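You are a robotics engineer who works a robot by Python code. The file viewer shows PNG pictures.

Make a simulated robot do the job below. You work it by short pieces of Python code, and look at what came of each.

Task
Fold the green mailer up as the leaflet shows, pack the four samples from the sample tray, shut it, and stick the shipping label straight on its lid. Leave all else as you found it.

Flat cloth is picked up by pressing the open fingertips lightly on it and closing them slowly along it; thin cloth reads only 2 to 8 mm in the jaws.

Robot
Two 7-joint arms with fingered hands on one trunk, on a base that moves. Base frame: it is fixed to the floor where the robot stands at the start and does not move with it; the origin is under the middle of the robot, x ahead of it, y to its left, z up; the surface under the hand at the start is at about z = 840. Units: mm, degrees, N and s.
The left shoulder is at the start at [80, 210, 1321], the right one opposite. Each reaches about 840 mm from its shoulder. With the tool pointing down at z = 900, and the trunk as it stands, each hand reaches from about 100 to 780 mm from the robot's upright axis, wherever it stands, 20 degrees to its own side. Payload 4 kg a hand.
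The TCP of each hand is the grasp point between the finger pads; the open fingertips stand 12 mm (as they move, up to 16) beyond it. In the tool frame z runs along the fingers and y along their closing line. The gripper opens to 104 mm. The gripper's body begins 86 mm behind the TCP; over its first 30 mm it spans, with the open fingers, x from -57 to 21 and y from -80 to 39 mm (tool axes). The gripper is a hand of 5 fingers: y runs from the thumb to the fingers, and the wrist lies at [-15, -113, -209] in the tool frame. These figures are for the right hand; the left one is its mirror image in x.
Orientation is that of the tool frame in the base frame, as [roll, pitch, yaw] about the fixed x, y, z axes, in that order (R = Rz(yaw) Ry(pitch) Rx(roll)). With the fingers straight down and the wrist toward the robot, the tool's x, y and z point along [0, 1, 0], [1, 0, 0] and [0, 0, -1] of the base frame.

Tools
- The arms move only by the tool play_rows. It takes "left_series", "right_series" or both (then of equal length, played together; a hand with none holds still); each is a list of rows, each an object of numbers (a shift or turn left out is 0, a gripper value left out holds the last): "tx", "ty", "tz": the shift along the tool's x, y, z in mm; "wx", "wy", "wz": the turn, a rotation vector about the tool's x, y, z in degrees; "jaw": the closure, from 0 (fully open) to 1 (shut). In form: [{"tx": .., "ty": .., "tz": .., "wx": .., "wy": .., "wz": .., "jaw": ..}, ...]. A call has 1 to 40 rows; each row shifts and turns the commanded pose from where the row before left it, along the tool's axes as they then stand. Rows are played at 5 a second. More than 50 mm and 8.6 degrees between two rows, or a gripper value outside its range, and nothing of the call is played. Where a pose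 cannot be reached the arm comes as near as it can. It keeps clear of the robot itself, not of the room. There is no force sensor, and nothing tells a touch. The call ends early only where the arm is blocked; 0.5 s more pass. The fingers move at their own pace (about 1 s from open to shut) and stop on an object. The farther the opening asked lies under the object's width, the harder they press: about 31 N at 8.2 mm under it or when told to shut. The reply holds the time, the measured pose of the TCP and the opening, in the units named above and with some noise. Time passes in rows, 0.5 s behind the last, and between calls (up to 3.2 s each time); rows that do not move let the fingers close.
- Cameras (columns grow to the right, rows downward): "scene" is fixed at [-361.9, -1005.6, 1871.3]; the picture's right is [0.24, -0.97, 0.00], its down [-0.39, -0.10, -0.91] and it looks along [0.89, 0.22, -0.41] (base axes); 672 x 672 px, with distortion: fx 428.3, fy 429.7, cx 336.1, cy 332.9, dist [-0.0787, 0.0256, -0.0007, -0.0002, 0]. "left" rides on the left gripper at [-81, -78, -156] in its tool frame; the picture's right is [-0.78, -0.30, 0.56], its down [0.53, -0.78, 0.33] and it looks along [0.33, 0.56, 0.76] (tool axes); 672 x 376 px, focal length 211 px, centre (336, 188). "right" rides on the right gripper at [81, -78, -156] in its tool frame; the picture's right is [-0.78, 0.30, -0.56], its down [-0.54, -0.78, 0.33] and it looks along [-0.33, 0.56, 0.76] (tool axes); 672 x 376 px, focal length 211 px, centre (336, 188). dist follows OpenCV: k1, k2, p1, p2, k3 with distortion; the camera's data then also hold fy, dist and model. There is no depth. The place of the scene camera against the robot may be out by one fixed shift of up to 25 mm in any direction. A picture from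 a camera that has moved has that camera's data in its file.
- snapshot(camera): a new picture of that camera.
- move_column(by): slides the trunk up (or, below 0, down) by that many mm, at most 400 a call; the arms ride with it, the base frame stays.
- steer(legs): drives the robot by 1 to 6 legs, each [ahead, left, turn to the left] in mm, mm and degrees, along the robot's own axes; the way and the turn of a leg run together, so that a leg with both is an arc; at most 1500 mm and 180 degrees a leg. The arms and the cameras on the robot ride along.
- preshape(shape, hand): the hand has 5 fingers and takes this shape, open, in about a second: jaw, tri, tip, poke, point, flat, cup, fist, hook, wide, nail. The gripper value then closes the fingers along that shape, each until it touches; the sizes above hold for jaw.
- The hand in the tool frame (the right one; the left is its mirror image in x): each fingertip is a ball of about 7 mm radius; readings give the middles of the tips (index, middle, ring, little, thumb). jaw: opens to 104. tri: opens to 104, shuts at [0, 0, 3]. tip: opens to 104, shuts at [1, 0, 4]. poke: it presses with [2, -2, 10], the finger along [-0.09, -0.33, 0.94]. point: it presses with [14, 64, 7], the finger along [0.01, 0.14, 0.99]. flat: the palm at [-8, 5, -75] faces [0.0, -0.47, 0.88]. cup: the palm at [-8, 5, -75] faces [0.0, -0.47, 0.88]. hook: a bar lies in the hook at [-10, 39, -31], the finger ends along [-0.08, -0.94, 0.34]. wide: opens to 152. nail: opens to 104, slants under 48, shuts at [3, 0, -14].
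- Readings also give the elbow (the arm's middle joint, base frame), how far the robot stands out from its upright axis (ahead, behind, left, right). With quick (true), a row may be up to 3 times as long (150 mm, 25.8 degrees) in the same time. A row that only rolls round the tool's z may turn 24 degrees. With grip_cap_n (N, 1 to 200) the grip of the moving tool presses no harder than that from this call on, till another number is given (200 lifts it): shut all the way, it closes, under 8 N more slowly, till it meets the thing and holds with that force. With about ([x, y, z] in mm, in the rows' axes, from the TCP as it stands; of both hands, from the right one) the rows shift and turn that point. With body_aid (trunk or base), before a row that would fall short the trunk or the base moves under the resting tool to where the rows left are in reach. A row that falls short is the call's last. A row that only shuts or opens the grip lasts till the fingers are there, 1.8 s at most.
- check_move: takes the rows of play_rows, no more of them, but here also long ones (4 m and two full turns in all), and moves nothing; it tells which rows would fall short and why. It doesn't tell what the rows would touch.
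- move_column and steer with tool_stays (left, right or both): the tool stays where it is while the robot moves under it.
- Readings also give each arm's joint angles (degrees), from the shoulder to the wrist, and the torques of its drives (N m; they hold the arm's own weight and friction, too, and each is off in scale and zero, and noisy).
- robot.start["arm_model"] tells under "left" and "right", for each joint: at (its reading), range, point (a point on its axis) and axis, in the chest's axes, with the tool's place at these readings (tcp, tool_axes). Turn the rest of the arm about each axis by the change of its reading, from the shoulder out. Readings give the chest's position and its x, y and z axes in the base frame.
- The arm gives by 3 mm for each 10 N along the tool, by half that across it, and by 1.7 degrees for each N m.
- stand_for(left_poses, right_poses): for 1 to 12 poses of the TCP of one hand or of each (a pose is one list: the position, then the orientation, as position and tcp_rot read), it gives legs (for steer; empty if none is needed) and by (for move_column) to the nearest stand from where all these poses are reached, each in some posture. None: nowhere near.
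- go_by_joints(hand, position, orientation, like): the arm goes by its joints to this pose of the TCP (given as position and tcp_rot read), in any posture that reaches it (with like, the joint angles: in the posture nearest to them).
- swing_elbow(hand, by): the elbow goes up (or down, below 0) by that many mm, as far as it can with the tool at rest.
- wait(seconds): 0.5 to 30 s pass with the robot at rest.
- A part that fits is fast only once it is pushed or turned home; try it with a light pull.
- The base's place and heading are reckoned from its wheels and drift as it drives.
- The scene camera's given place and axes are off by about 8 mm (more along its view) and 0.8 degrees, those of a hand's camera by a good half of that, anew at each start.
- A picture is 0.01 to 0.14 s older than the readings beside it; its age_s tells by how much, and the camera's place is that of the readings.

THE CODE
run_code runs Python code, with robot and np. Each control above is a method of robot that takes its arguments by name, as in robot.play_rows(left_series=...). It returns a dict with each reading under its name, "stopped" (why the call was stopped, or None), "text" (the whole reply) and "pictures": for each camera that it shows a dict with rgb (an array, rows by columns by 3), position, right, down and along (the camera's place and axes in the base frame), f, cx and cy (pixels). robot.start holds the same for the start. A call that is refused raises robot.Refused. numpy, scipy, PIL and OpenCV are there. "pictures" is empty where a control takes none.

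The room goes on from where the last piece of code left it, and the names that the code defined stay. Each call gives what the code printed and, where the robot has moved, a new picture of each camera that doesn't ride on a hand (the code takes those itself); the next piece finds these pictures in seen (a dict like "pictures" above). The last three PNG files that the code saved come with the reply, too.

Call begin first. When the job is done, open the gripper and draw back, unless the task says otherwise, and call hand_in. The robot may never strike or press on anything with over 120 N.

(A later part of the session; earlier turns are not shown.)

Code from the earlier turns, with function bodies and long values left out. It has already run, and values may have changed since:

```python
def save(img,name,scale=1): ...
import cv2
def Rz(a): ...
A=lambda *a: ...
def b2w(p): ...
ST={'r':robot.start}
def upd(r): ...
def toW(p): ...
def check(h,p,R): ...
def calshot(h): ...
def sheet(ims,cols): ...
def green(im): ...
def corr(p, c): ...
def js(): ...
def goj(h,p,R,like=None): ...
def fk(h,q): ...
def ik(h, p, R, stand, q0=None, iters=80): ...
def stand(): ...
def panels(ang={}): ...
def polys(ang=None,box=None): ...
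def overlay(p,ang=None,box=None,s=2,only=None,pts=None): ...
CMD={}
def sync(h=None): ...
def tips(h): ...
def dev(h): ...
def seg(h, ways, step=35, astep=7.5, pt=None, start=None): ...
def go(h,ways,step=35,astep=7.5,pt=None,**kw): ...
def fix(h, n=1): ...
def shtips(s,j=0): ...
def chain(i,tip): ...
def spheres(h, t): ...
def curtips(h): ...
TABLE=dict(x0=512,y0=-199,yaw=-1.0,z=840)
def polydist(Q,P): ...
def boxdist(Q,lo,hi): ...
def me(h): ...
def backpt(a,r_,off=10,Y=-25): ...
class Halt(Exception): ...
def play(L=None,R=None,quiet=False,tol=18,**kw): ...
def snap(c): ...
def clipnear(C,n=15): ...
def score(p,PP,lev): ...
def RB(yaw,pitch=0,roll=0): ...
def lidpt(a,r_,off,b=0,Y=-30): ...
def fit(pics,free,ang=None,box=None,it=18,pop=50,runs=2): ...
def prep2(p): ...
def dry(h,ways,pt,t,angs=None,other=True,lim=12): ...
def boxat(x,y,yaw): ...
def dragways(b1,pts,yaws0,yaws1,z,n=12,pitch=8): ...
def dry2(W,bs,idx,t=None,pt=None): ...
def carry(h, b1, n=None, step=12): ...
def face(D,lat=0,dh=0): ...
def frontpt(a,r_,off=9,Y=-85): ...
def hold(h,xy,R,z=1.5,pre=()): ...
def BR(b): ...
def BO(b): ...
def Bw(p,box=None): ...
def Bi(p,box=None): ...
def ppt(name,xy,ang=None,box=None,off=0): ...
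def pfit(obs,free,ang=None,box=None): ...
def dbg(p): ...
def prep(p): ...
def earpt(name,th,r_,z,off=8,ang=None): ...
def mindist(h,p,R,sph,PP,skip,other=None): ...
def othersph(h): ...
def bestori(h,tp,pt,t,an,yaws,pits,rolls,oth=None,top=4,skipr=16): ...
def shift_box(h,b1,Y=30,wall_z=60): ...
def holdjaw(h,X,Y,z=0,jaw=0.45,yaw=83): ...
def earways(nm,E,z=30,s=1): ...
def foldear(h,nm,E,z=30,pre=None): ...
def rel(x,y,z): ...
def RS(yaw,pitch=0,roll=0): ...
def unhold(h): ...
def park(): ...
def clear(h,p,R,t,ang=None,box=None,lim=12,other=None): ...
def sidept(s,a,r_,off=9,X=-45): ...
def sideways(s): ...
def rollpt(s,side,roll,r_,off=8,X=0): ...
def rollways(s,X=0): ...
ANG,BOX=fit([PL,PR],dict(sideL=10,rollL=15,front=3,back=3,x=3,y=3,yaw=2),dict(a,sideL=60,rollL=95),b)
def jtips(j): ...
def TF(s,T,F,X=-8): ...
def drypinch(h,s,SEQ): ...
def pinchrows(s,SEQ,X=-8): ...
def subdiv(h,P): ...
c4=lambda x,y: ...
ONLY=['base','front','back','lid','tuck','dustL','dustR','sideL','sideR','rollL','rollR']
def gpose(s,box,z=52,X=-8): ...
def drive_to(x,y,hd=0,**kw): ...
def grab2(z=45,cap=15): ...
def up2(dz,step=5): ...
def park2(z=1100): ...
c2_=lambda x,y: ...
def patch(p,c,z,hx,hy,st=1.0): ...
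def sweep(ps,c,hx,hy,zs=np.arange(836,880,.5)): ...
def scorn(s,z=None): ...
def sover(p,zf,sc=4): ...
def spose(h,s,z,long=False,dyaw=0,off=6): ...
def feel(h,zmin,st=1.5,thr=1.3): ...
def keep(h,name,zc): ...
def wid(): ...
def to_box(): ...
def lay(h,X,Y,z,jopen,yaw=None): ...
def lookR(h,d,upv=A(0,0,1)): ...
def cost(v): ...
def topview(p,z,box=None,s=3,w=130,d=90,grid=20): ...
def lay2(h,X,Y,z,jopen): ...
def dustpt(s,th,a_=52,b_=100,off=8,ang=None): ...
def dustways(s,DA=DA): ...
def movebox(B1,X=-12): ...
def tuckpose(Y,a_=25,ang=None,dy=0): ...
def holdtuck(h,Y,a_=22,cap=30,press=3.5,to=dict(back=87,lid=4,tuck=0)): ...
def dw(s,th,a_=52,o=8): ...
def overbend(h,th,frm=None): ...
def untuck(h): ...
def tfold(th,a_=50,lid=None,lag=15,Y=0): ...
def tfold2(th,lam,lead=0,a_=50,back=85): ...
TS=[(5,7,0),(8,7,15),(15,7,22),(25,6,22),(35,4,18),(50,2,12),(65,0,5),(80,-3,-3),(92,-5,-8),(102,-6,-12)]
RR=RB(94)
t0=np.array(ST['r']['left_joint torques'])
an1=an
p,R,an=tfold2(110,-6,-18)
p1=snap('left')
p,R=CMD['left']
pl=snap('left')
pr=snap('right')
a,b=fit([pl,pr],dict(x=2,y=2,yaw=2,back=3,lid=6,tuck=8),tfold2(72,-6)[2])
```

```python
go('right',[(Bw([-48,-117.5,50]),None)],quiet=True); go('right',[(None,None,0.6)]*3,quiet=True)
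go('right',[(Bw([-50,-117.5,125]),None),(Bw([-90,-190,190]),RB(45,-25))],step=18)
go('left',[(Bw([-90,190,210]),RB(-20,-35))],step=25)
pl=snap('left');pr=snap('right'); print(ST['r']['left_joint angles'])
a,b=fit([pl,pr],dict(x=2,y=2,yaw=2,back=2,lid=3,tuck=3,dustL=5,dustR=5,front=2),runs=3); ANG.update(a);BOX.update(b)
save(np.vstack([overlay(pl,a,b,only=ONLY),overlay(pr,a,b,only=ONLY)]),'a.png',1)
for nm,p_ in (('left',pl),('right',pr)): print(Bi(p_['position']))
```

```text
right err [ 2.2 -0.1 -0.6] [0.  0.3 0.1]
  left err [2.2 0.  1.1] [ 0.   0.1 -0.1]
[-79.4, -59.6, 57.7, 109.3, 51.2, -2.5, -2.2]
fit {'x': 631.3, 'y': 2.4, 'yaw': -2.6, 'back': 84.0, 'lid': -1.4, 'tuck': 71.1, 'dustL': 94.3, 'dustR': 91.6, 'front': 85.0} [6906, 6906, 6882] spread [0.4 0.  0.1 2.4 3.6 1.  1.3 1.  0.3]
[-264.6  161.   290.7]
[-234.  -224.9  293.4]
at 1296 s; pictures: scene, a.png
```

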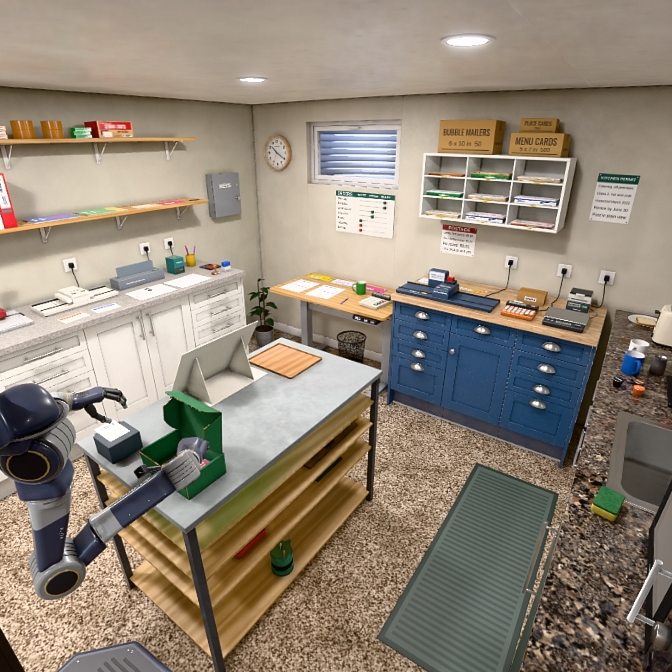

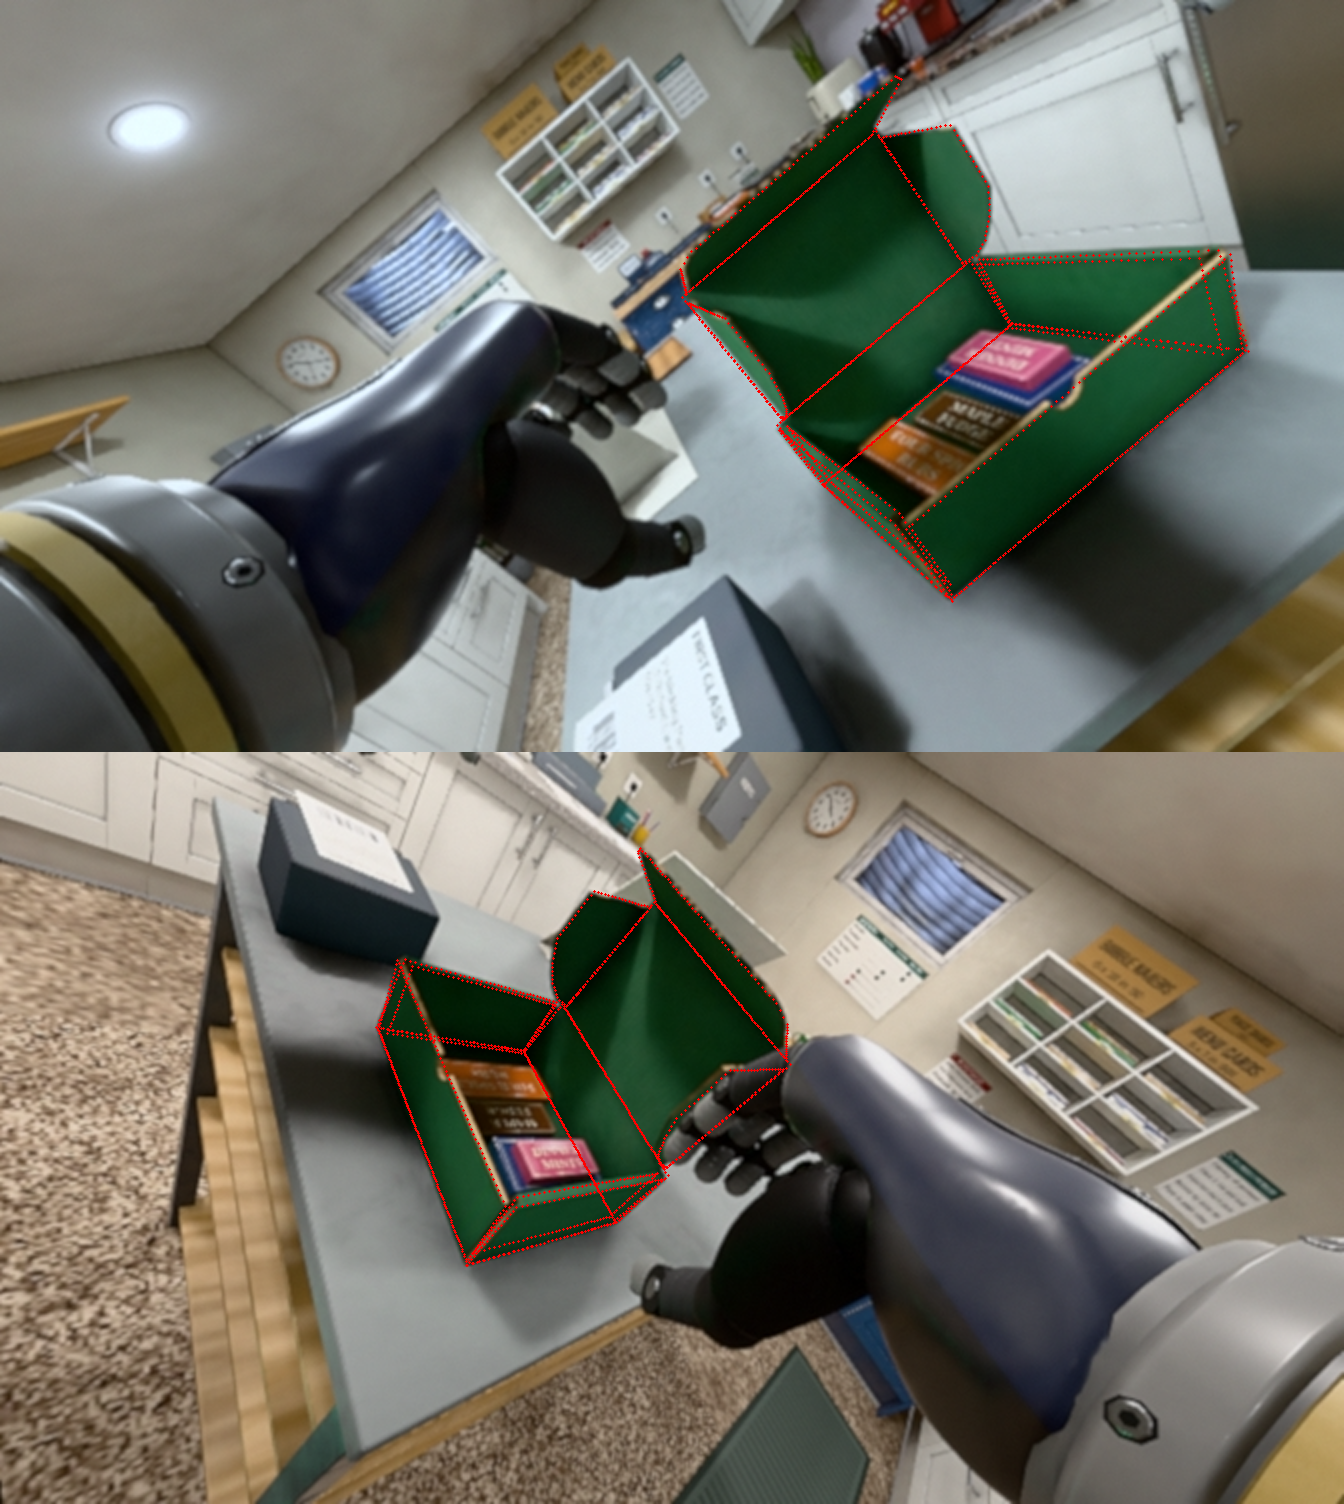

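```python
go('right',[(Bw([-110,-230,240]),RB(25,-10))],step=25)
face(700,-110,8)
goj('left',rel(400,230,1150),RS(-15,-5),like=[10,22,0,110,7,-100,0]); sync(); print(ST['r']['left_joint angles'])
def lidang(phi,th,back=85): return dict(ANG,back=back,lid=180-phi-back,tuck=th)
def vgrip(phi,th,f,a_=42,Y=-35,back=85,oT=9,oF=9):
    an=lidang(phi,th,back)
    T=Bi(ppt('tuck',(a_,0),an,off=-oT)); F=Bi(ppt('lid',(148.5-f,0),an,off=-oF))
    d=F-T; L=np.hypot(d[0],d[2]); j=float(np.clip((119.1-L)/106,0,1)); pit=-np.degrees(np.arctan2(d[2],d[0]))
    R=RB(0,pit); c=(T+F)/2; c[1]=Y
    return (Bw(c)-R@A(0,0,3.5),R,j),an,pit
VS=[(97,72,-5,42,14,16),(97,74,-5,42,9,16),(88,84,8,42,9,12),(75,88,22,42,9,9),(60,90,30,42,9,9),(48,94,33,42,9,9),(38,102,35,42,9,9),(31,104,35,42,9,9),(24,104,35,42,9,9)]
def vg(v): return vgrip(v[0],v[1],v[2],v[3],oT=v[4],oF=v[5])
RBK=RB(95,0,15); 
print(RBK[:,2]@Rz(BOX['yaw']))
pBK=Bw([98,-55,62])
for cz,D,lat,dh in [(1400,460,-110,8),(1380,460,-150,15)]:
    sp=Bw([-D,lat,0]); st=A(sp[0],sp[1],BOX['yaw']+dh,cz); q=ST['r']['left_joint angles']; out=[]
    for v in VS:
        w,an,pit=vg(v); q,e,m,el=ik('left',w[0],w[1],st,q); out.append((round(e),round(m)))
    print(cz,out,ik('right',pBK,RBK,st,ST['r']['right_joint angles']))
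for v in VS:
    w,an,pit=vg(v); print(v,round(pit),round(w[2],2),Bi(ppt('tuck',(72,0),an))[[0,2]],clear('left',w[0],w[1],jtips(w[2]),an,other=(pBK,RBK,jtips(1)),lim=15),clear('right',pBK,RBK,jtips(1),an,lim=12))
```

```text
right err [1.9 1.7 0.6] [0.1 0.3 0. ]
base [-84.5 -71.7   5.4] None
[87.5, 78.5, -91.3, 132.4, 58.7, -60.4, 33.8]
[-0.3 -0.  -1. ]
1400 [(0, 27), (0, 30), (0, 31), (0, 31), (0, 28), (0, 44), (0, 45), (0, 49), (0, 50)] (array([ -9.4,  72.3,  -8.8,   2. ,  53.4, -67.1, -99.4]), np.float64(138.27154931906261), np.float64(0.0), array([ 528.8, -225.3, 1274.5]))
1380 [(0, 26), (0, 30), (0, 31), (0, 32), (0, 31), (0, 42), (0, 43), (0, 46), (0, 48)] (array([ -3.9,  64.5,  -6.8,   2. ,  49.1, -70.9, -89.6]), np.float64(53.01671432924329), np.float64(0.0), array([ 537.8, -243.8, 1233.7]))
(97, 72, -5, 42, 14, 16) 29 0.6 [ 36.2 256.5] {'lid': ('middle2', 8), 'tuck': ('thumb2', 6)} {'back': ('index2', 1), 'lid': ('index1', 2), 'tuck': ('cam', 8), 'dustR': ('cam', 6)}
(97, 74, -5, 42, 9, 16) 23 0.6 [ 35.2 254.2] {'lid': ('middle2', 9), 'tuck': ('thumb2', 1)} {'back': ('index2', 1), 'lid': ('index1', 2), 'tuck': ('cam', 8), 'dustR': ('cam', 6)}
(88, 84, 8, 42, 9, 12) 20 0.59 [  6.4 232.1] {'lid': ('middle2', 4), 'tuck': ('thumb2', 1)} {'back': ('index2', 1), 'lid': ('index1', 2), 'tuck': ('cam', 9), 'dustR': ('cam', 8)}
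(75, 88, 22, 42, 9, 9) 18 0.56 [-25.2 205.9] {'lid': ('middle2', 1), 'tuck': ('thumb2', 2)} {'back': ('index2', 1), 'lid': ('index1', 2)}
(60, 90, 30, 42, 9, 9) 7 0.52 [-53.2 171.3] {'lid': ('middle2', 1), 'tuck': ('thumb2', 2)} {'back': ('index2', 1), 'lid': ('index1', 2)}
(48, 94, 33, 42, 9, 9) -5 0.51 [-66.  137.3] {'lid': ('middle2', 1), 'tuck': ('thumb2', 2)} {'back': ('index2', 1), 'lid': ('index1', 2)}
(38, 102, 35, 42, 9, 9) -18 0.53 [-65.2 105.4] {'lid': ('middle2', 1), 'tuck': ('thumb2', 2)} {'back': ('index2', 1), 'lid': ('index1', 2)}
(31, 104, 35, 42, 9, 9) -26 0.54 [-65.   86.3] {'lid': ('middle2', 1), 'tuck': ('thumb2', 2)} {'back': ('index2', 1), 'lid': ('index1', 2)}
(24, 104, 35, 42, 9, 9) -33 0.54 [-64.8  68.2] {'lid': ('middle2', 1), 'tuck': ('thumb2', 2)} {'back': ('index2', 1), 'lid': ('index1', 2)}
at 1305 s; pictures: scene
```

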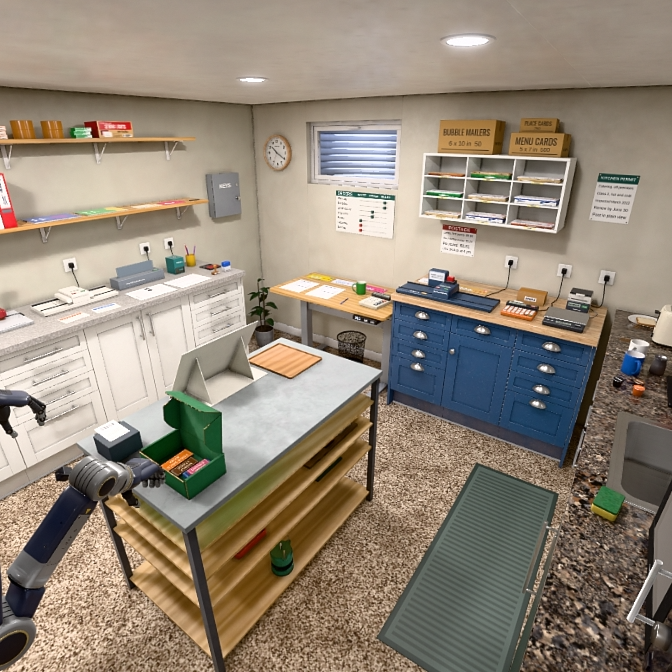

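```python
goj('left',rel(450,260,1050),RS(-15,-5),like=[10,22,0,110,7,-100,0]); sync(); print(ST['r']['left_joint angles'],ST['r']['right_joint angles'])
Cn=A(TABLE['x0'],TABLE['y0'])
for cz,sx,sy,hd in [(1380,200,-340,25),(1360,260,-420,35),(1360,330,-465,45),(1340,400,-490,50)]:
    st=A(sx,sy,hd,cz); q=np.array([0,30,-20,90,10,-80,0.]); out=[]
    for v in VS:
        w,an,pit=vg(v); q,e,m,el=ik('left',w[0],w[1],st,q); out.append((round(e),round(m)))
    print(st,round(np.linalg.norm(st[:2]-Cn)),out)
    for y,ro in((95,15),(85,12)):
        q,e,m,el=ik('right',pBK,RB(y,0,ro),st,ST['r']['right_joint angles']); print('    ',y,ro,round(e),round(m),q,Bi(el))
```

```text
[32.8, 8.2, -10.8, 114.8, 25.2, -87.3, -30.0] [40.7, 1.1, -30.5, 126.7, 22.8, -85.4, -23.9]
[ 200. -340.   25. 1380.] 309 [(0, 25), (0, 31), (0, 34), (0, 36), (0, 40), (0, 45), (0, 46), (0, 48), (0, 53)]
     95 15 83 0 [-12.6  71.7  -3.1   2.   52.4 -54.6 -80.2] [ -41.6 -341.9  404.3]
     85 12 0 13 [-11.   54.6 -13.5  15.3  52.4 -54.4 -58.5] [ -64.  -370.3  349.7]
[ 260. -420.   35. 1360.] 314 [(0, 24), (0, 30), (0, 32), (0, 35), (0, 41), (0, 43), (0, 49), (0, 51), (0, 55)]
     95 15 0 20 [ -8.2  53.1 -17.8  21.6  55.2 -59.6 -54. ] [   1.8 -398.4  324.3]
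     85 12 0 35 [ -3.7  45.7 -28.9  37.3  51.7 -53.5 -35.2] [  -3.5 -431.8  297.2]
[ 330. -465.   45. 1360.] 313 [(0, 24), (0, 30), (0, 32), (0, 35), (0, 42), (0, 43), (0, 46), (0, 49), (0, 50)]
     95 15 0 43 [  3.   41.6 -33.2  44.6  54.9 -57.1 -34.7] [  68.4 -441.8  283.9]
     85 12 0 52 [  5.1  36.8 -37.   53.9  43.5 -52.4 -17.6] [  59.2 -461.   269.7]
[ 400. -490.   50. 1340.] 314 [(0, 23), (0, 28), (0, 31), (0, 34), (0, 40), (0, 40), (0, 37), (0, 38), (0, 38)]
     95 15 0 57 [  7.   36.4 -40.9  59.3  48.1 -57.  -18. ] [ 131.  -459.1  248.9]
     85 12 0 60 [  6.3  32.1 -40.8  66.   33.6 -54.8  -2. ] [ 116.4 -471.2  237.2]
at 1309 s; pictures: scene
```

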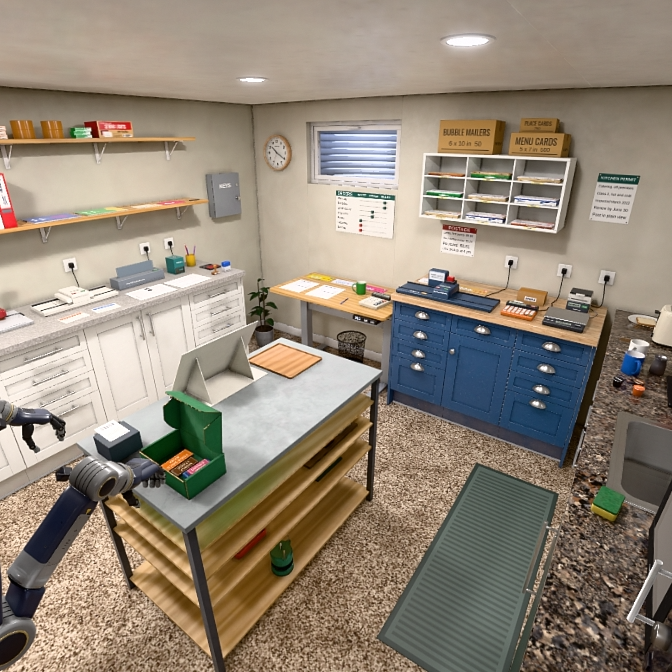

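```python
park2(1080); drive_to(110,-480,30); drive_to(320,-475,45)
play(L=seg('left',[(Bw([-70,0,300]),RB(5,5),0.6)]),R=seg('right',[(Bw([20,-260,200]),RB(80,-15),1.0)]),grip_cap_n=200)
pl=snap('left');pr=snap('right'); print(ST['r']['left_joint angles'],ST['r']['right_joint angles'],stand())
a,b=fit([pl,pr],dict(x=10,y=10,yaw=3,back=1.5,lid=2,tuck=2),runs=3); ANG.update(a);BOX.update(b)
save(np.vstack([overlay(pl,a,b,only=ONLY),overlay(pr,a,b,only=ONLY)]),'a.png',1)
```

```text
base [ 120.4 -495.8   29.8] None
base [ 326.7 -472.3   45.2] None
  left err [-1.2  0.4 -1.6] [0.2 0.  0.1]
  right err [-3.2 -0.6  1. ] [-0.2  0.2  0. ]
[18.1, 40.6, -16.5, 97.5, 34.8, -108.2, -26.4] [35.0, -23.8, -38.0, 128.1, 15.6, -65.9, -37.9] [ 326.6 -472.3   45.2 1370.5]
fit {'x': 638.0, 'y': -4.6, 'yaw': -2.9, 'back': 86.0, 'lid': -2.0, 'tuck': 67.6} [4250, 4249, 4240] spread [0.1 0.1 0.  0.2 0.1 1.6]
at 1318 s; pictures: scene, a.png
```

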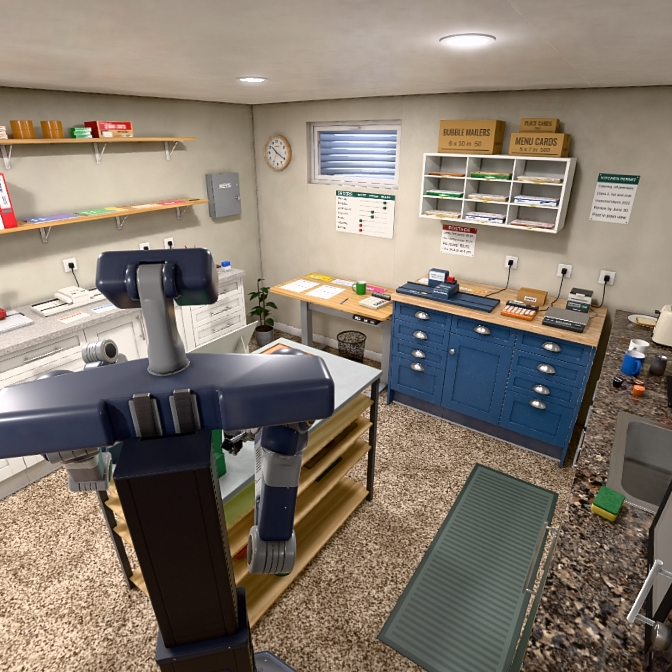

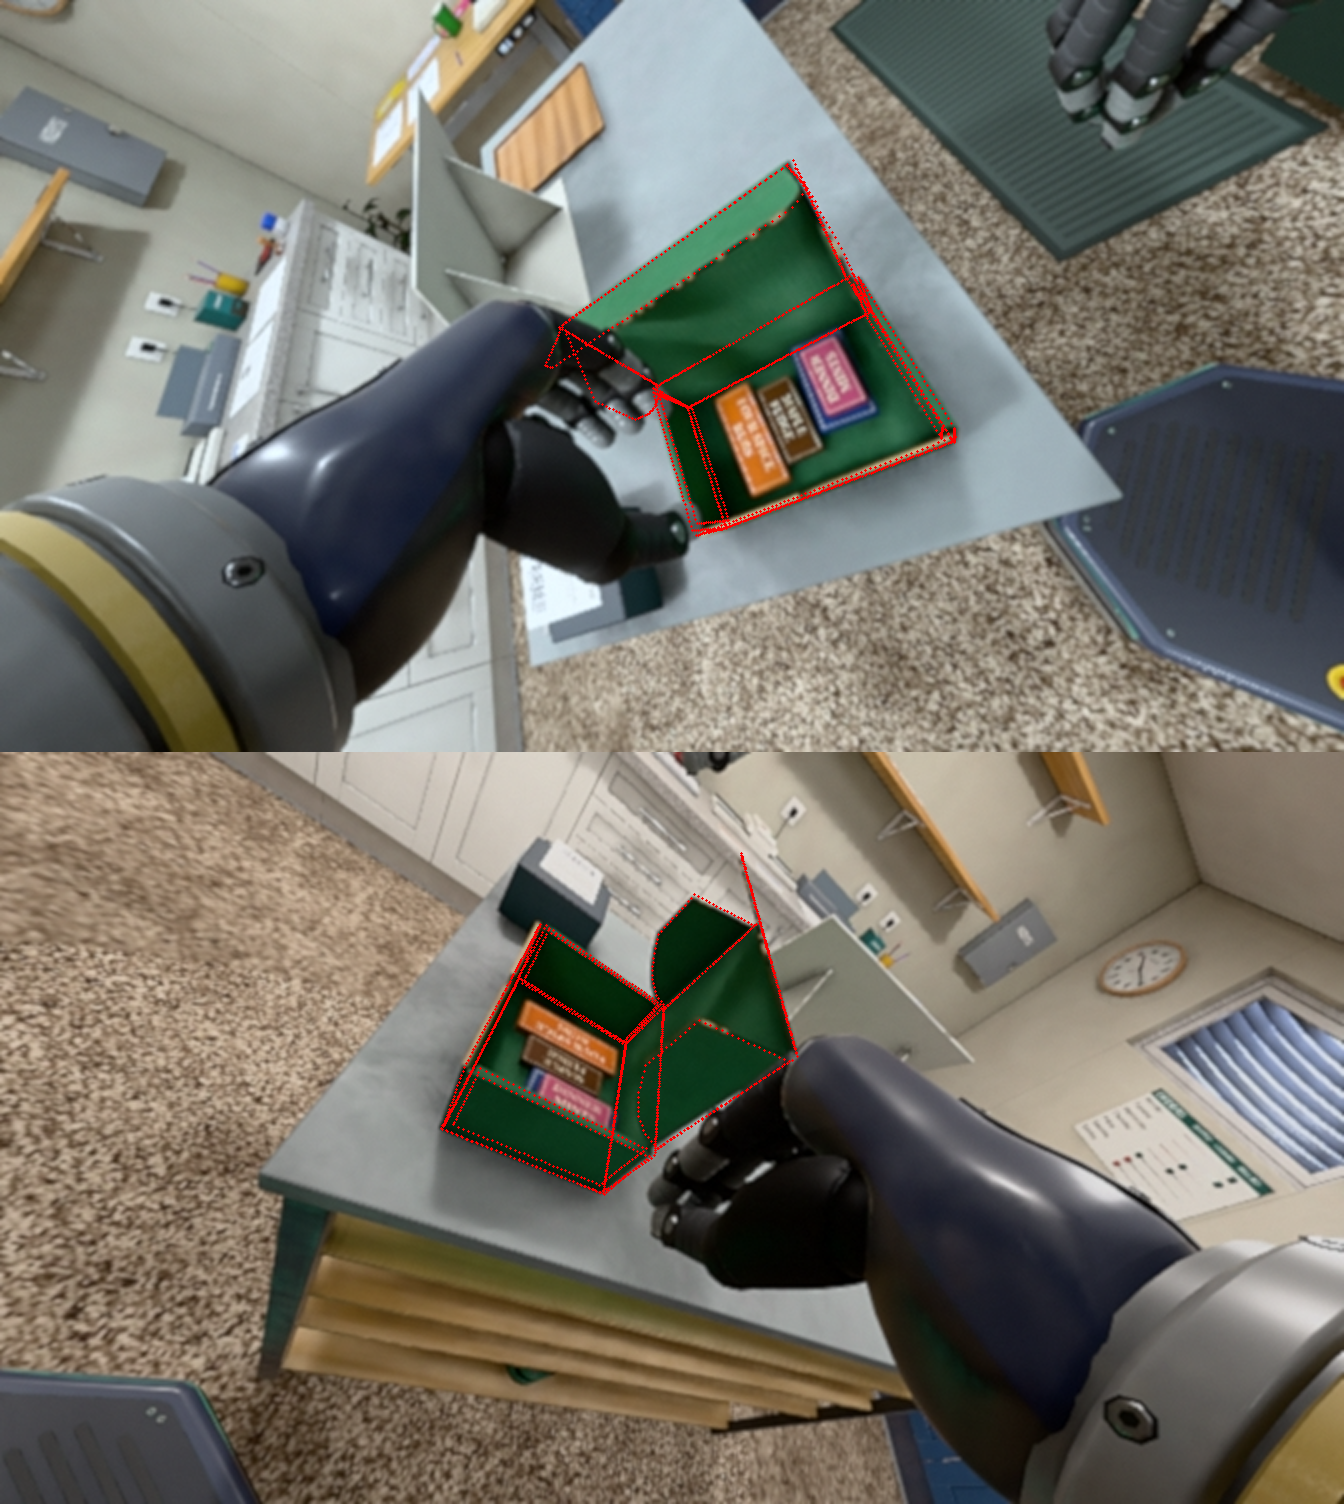

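```python
RBK=RB(95,0,15)
go('right',[(Bw([120,-220,130]),RB(90,-5,10)),(Bw([118,-130,70]),RBK),(Bw([112,-55,62]),RBK)],step=20); fix('right')
go('right',[(Bw([100,-55,62]),RBK)],step=4)
VS[0]=(96,68,-5,42,16,17); VS[1]=(96,72,-5,42,9,17)
w=vg(VS[0])[0]
go('left',[(w[0]+A(-15,0,40),w[1],w[2]),w],step=15); fix('left')
pl=snap('left');pr=snap('right')
a,b=fit([pl,pr],dict(x=2,y=2,yaw=1.5,back=1.5,lid=2,tuck=2),runs=1)
def vrows(VS,n=3):
    out=[]
    for v0,v1 in zip(VS[:-1],VS[1:]):
        for k in range(1,n+1): out.append(vg(np.array(v0)+(np.array(v1)-v0)*k/n)[0])
    return out
def vplay(VS,n=3):
    Wv=vrows(VS,n); j=getattr(vplay,'j',0.6); out=[]
    for p,R,jj in Wv:
        if abs(jj-j)>=0.035: j=jj
        out.append((p,R,j))
    vplay.j=j; go('left',out,step=8,astep=5)
vplay.j=w[2]
save(np.vstack([overlay(pl,a,b,only=ONLY),overlay(pr,a,b,only=ONLY)]),'b.png',.7)
vplay(VS[:5])
pl=snap('left');pr=snap('right')
a,b=fit([pl,pr],dict(x=4,y=2,yaw=2,back=2,lid=5,tuck=6),vg(VS[4])[1])
save(np.vstack([overlay(pl,a,b,only=ONLY),overlay(pr,a,b,only=ONLY)]),'a.png',1); print(dev('right'))
```

```text
right err [ 1.1 -2.  -1. ] [ 0.1 -0.1  0.1]
  right fixed (array([-1.4,  0.6,  1.5]), array([ 0. , -0.1,  0. ]))
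  right err [-1.8  0.7  1.1] [ 0.  -0.1  0. ]
  left err [0.3 1.9 0.1] [-0.1  0.1  0.1]
  left fixed (array([-1.6, -1.3, -1.5]), array([ 0.3, -0.2,  0. ]))
fit {'x': 638.1, 'y': -4.0, 'yaw': -2.0, 'back': 86.1, 'lid': -2.3, 'tuck': 71.4} [13787] spread [0. 0. 0. 0. 0. 0.]
  left err [-3.  -1.6 -0.1] [0.2 0.1 0. ]
fit {'x': 637.4, 'y': -4.9, 'yaw': -2.5, 'back': 86.9, 'lid': 39.7, 'tuck': 78.5} [11652, 11645] spread [0.2 0.1 0.  0.1 0.2 0.2]
(array([-1.9,  0.7,  1.4]), array([ 0. , -0.1,  0. ]))
at 1334 s; pictures: scene, b.png, a.png
```

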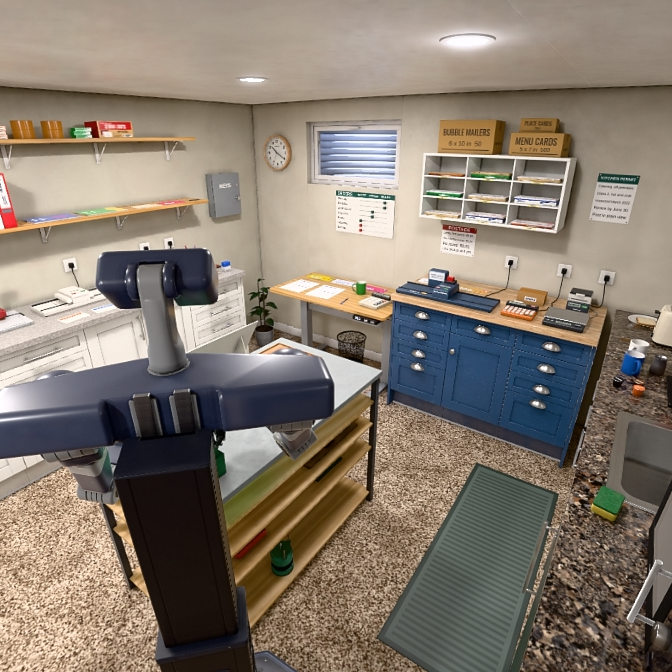

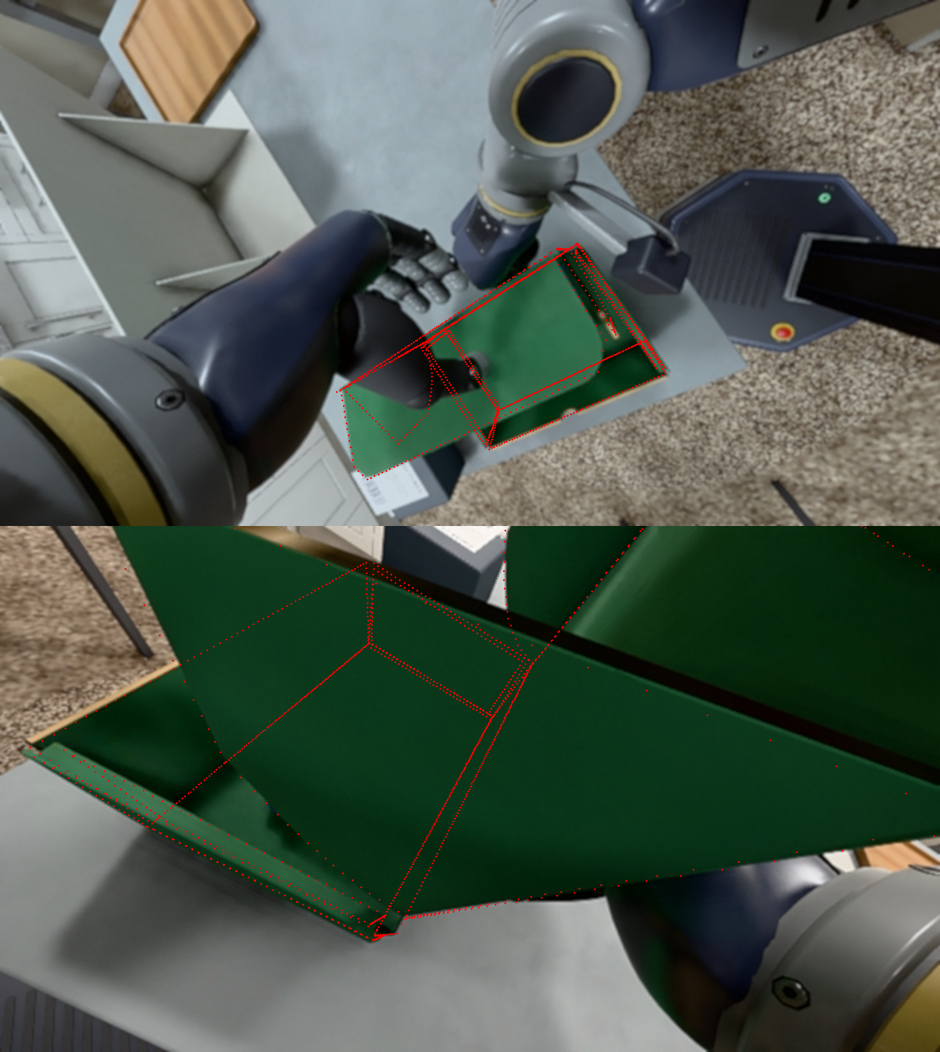

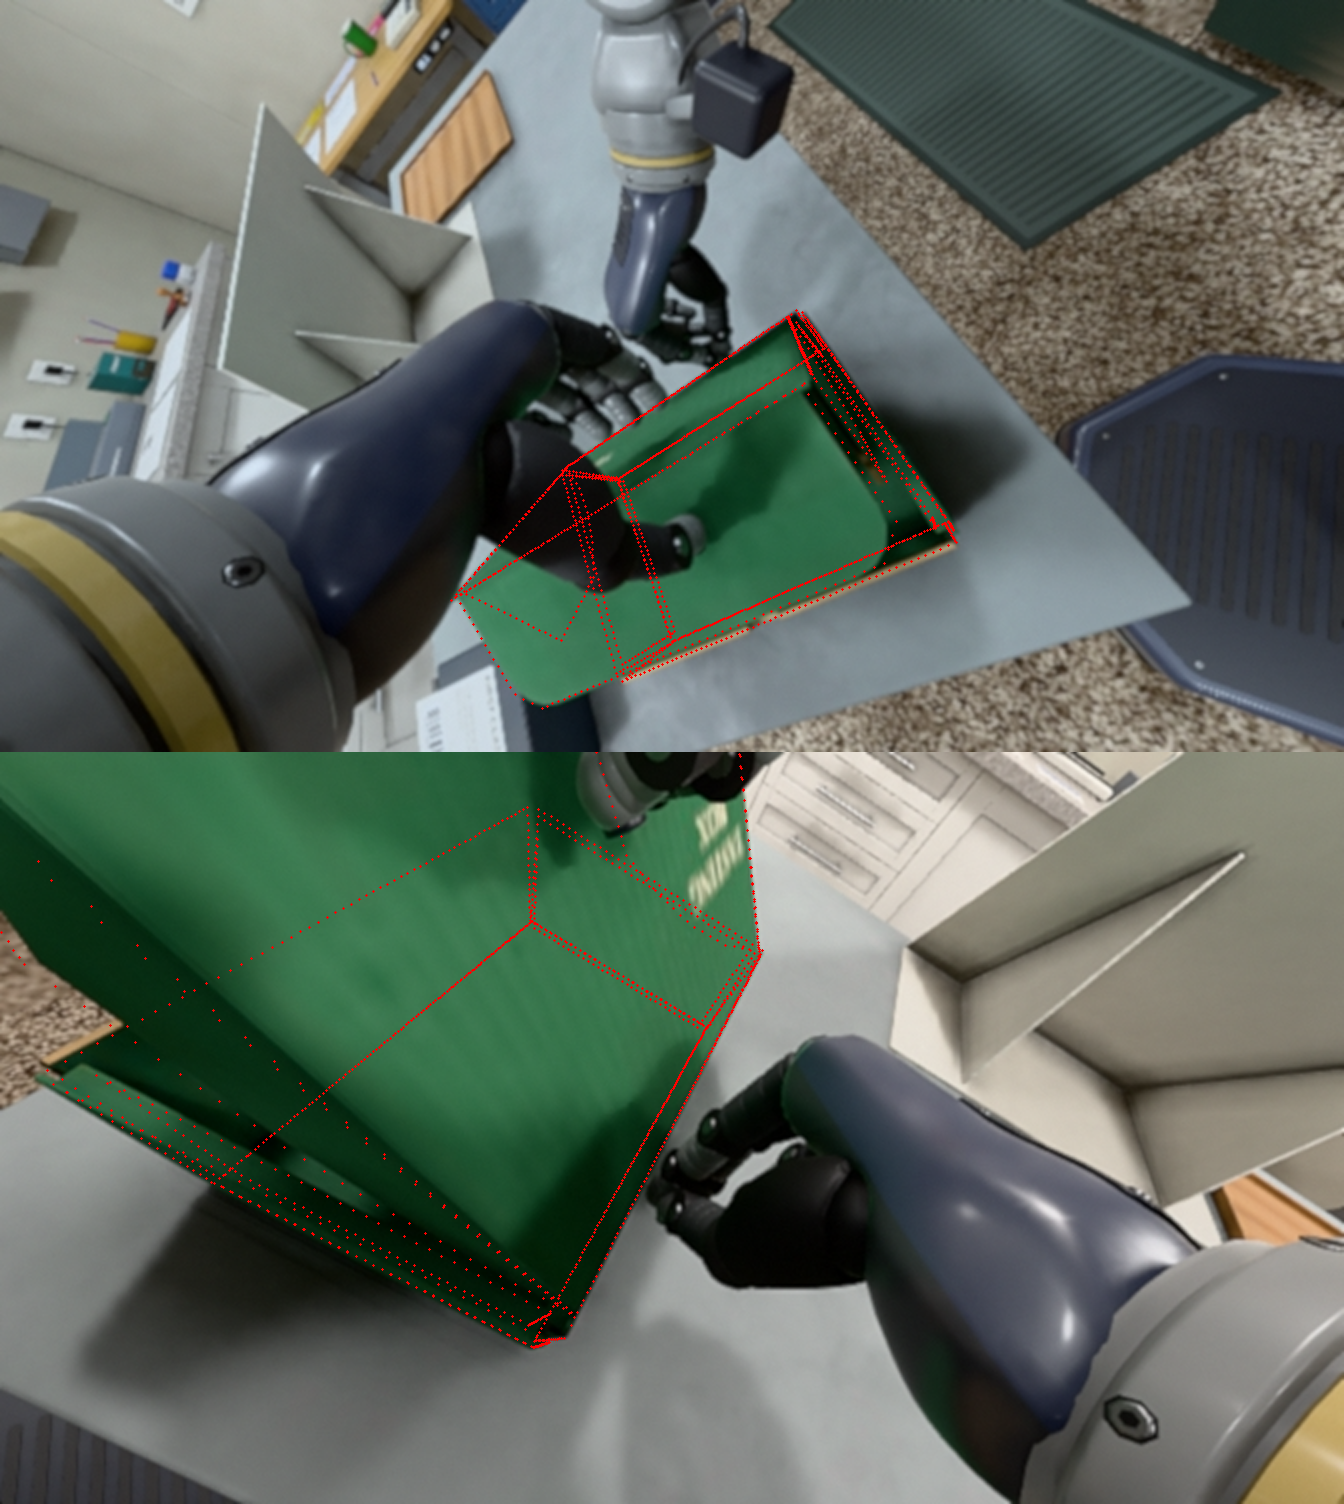

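```python
ANG.update(a);BOX.update(b)
def loc(name,P,an=None):
    F,S_=panels(an or ANG); return (Bi(P)-F[name][1])@F[name][0]
T=tips('left'); print('thumb on tuck',loc('tuck',T[4]),'fingers on lid',loc('lid',T[:3]),wid(),vplay.j)
print(Bi(tips('right')))
fit([pl,pr],dict(dustR=4,lid=2,back=2,tuck=3))
save(cv2.resize(pl['rgb'][130:370,200:500],None,fx=4.4,fy=4.4,interpolation=cv2.INTER_CUBIC),'a.png',1)
```

```text
thumb on tuck [ 26.6 -35.7  -9.4] fingers on lid [[115.9 -42.5 -22. ]
 [116.  -25.7 -21.9]
 [117.7  -8.8 -24.9]] (50.9, 0.0) 0.5178980785179429
[[ 90.4 -51.2  62.1]
 [104.7 -51.3  59.2]
 [124.3 -48.6  56.2]
 [142.6 -45.8  64.8]
 [ 97.3 -54.4  62.3]]
fit {'dustR': 93.1, 'lid': 39.9, 'back': 86.9, 'tuck': 78.0} [11780, 11766] spread [0.  0.  0.  1.4]
at 1334 s; pictures: a.png
```

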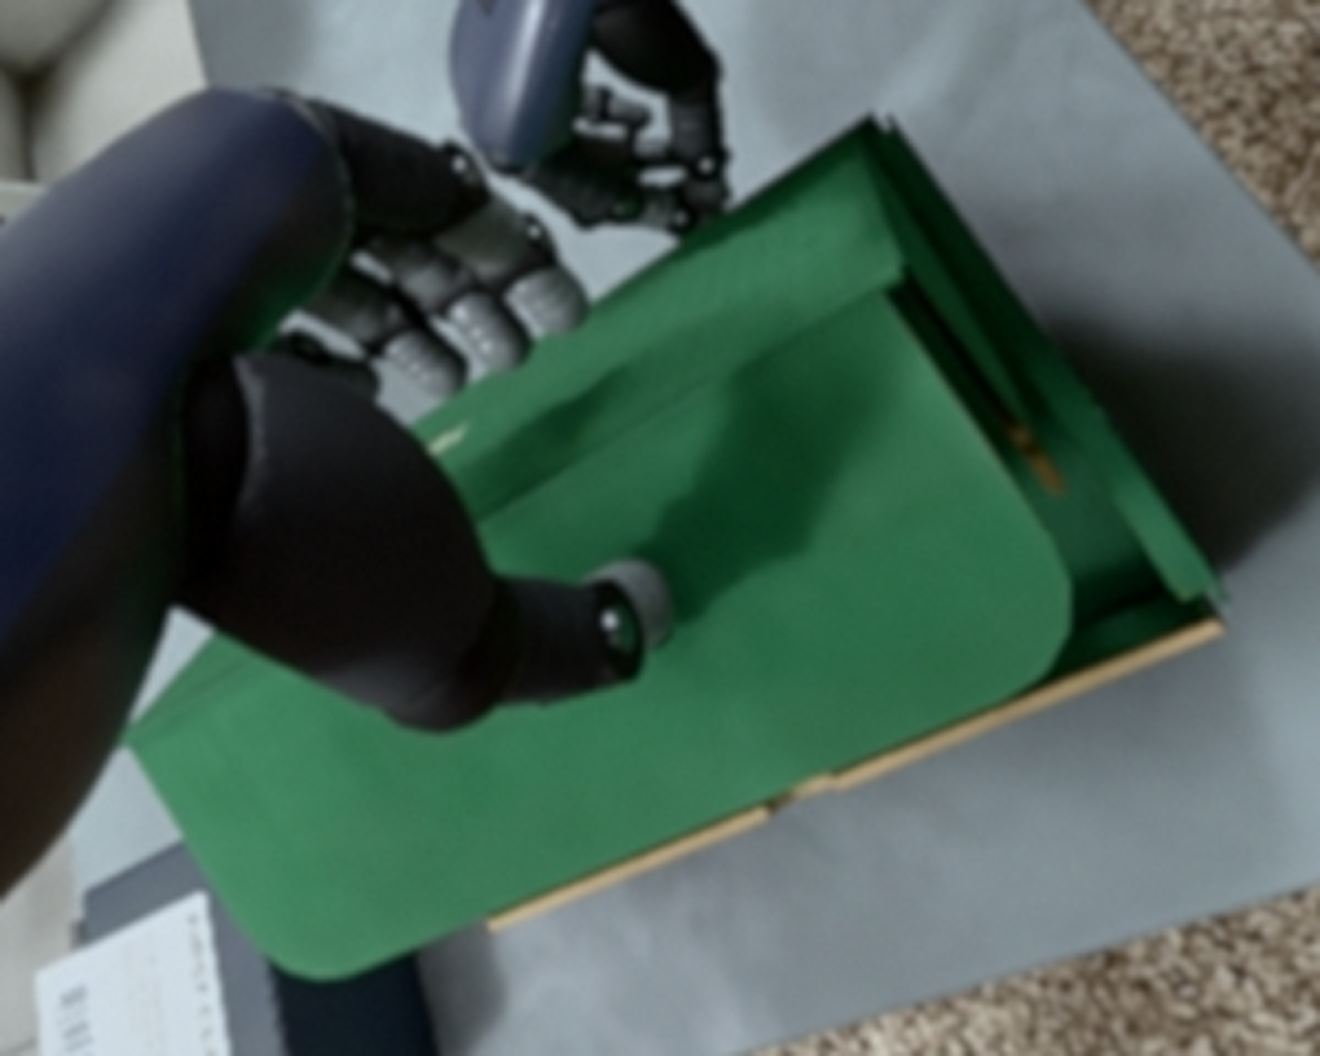

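```python
def vg(v): return vgrip(v[0],v[1],v[2],v[3],oT=v[4],oF=v[5],back=86.5)
go('right',[(Bw([98,-55,62]),RBK)],step=4,quiet=True)
V2_=[(53,78,33,27,9.4,22),(53,75,33,28,14,12),(53,73,33,45,14,10),(53,75,33,45,9.5,10)]
vplay(V2_,2)
def look(v,sig=6,fn='a.png'):
    global pl,pr
    pl=snap('left');pr=snap('right')
    a,b=fit([pl,pr],dict(x=3,y=2,yaw=2,back=2,lid=sig,tuck=sig,front=2),vg(v)[1] if not isinstance(v,dict) else v); ANG.update(a);BOX.update(b)
    T=tips('left'); print('phi',round(180-a['back']-a['lid'],1),'thumb on tuck',loc('tuck',T[4]),'fingers on lid',loc('lid',T[1]),'tip',Bi(ppt('tuck',(72,0)))[[0,2]],dev('right')[0])
    save(np.vstack([overlay(pl,a,b,only=ONLY),overlay(pr,a,b,only=ONLY)]),fn,1)
look(V2_[-1],fn='b.png')
V3_=[(53,75,33,45,9.5,10),(52,86,34,45,9,11),(50,96,35,45,9,12)]
vplay(V3_,3); look(V3_[-1])
```

```text
left err [-2.1 -0.4  0.1] [ 0.4 -0.1 -0.2]
fit {'x': 632.5, 'y': -4.0, 'yaw': -2.4, 'back': 83.8, 'lid': 42.6, 'tuck': 74.4, 'front': 90.9} [11347, 11293] spread [1.6 0.4 0.1 1.5 1.6 1.9 2.3]
phi 53.6 thumb on tuck [ 49.7 -36.4 -10. ] fingers on lid [114.3 -25.   -9.1] tip [-70.3 172.6] [-0.4  1.1  2.5]
  left err [-2.  -0.4 -1.4] [ 0.4 -0.  -0.2]
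fit {'x': 634.3, 'y': -4.3, 'yaw': -2.6, 'back': 85.0, 'lid': 47.1, 'tuck': 85.9, 'front': 88.7} [11708, 11707] spread [0.5 0.  0.1 0.4 0.5 0.1 1.2]
phi 47.9 thumb on tuck [ 46.4 -35.2  -7.8] fingers on lid [115.7 -24.1 -11. ] tip [-72.9 144.6] [-0.7  1.   2.5]
at 1339 s; pictures: scene, b.png, a.png
```

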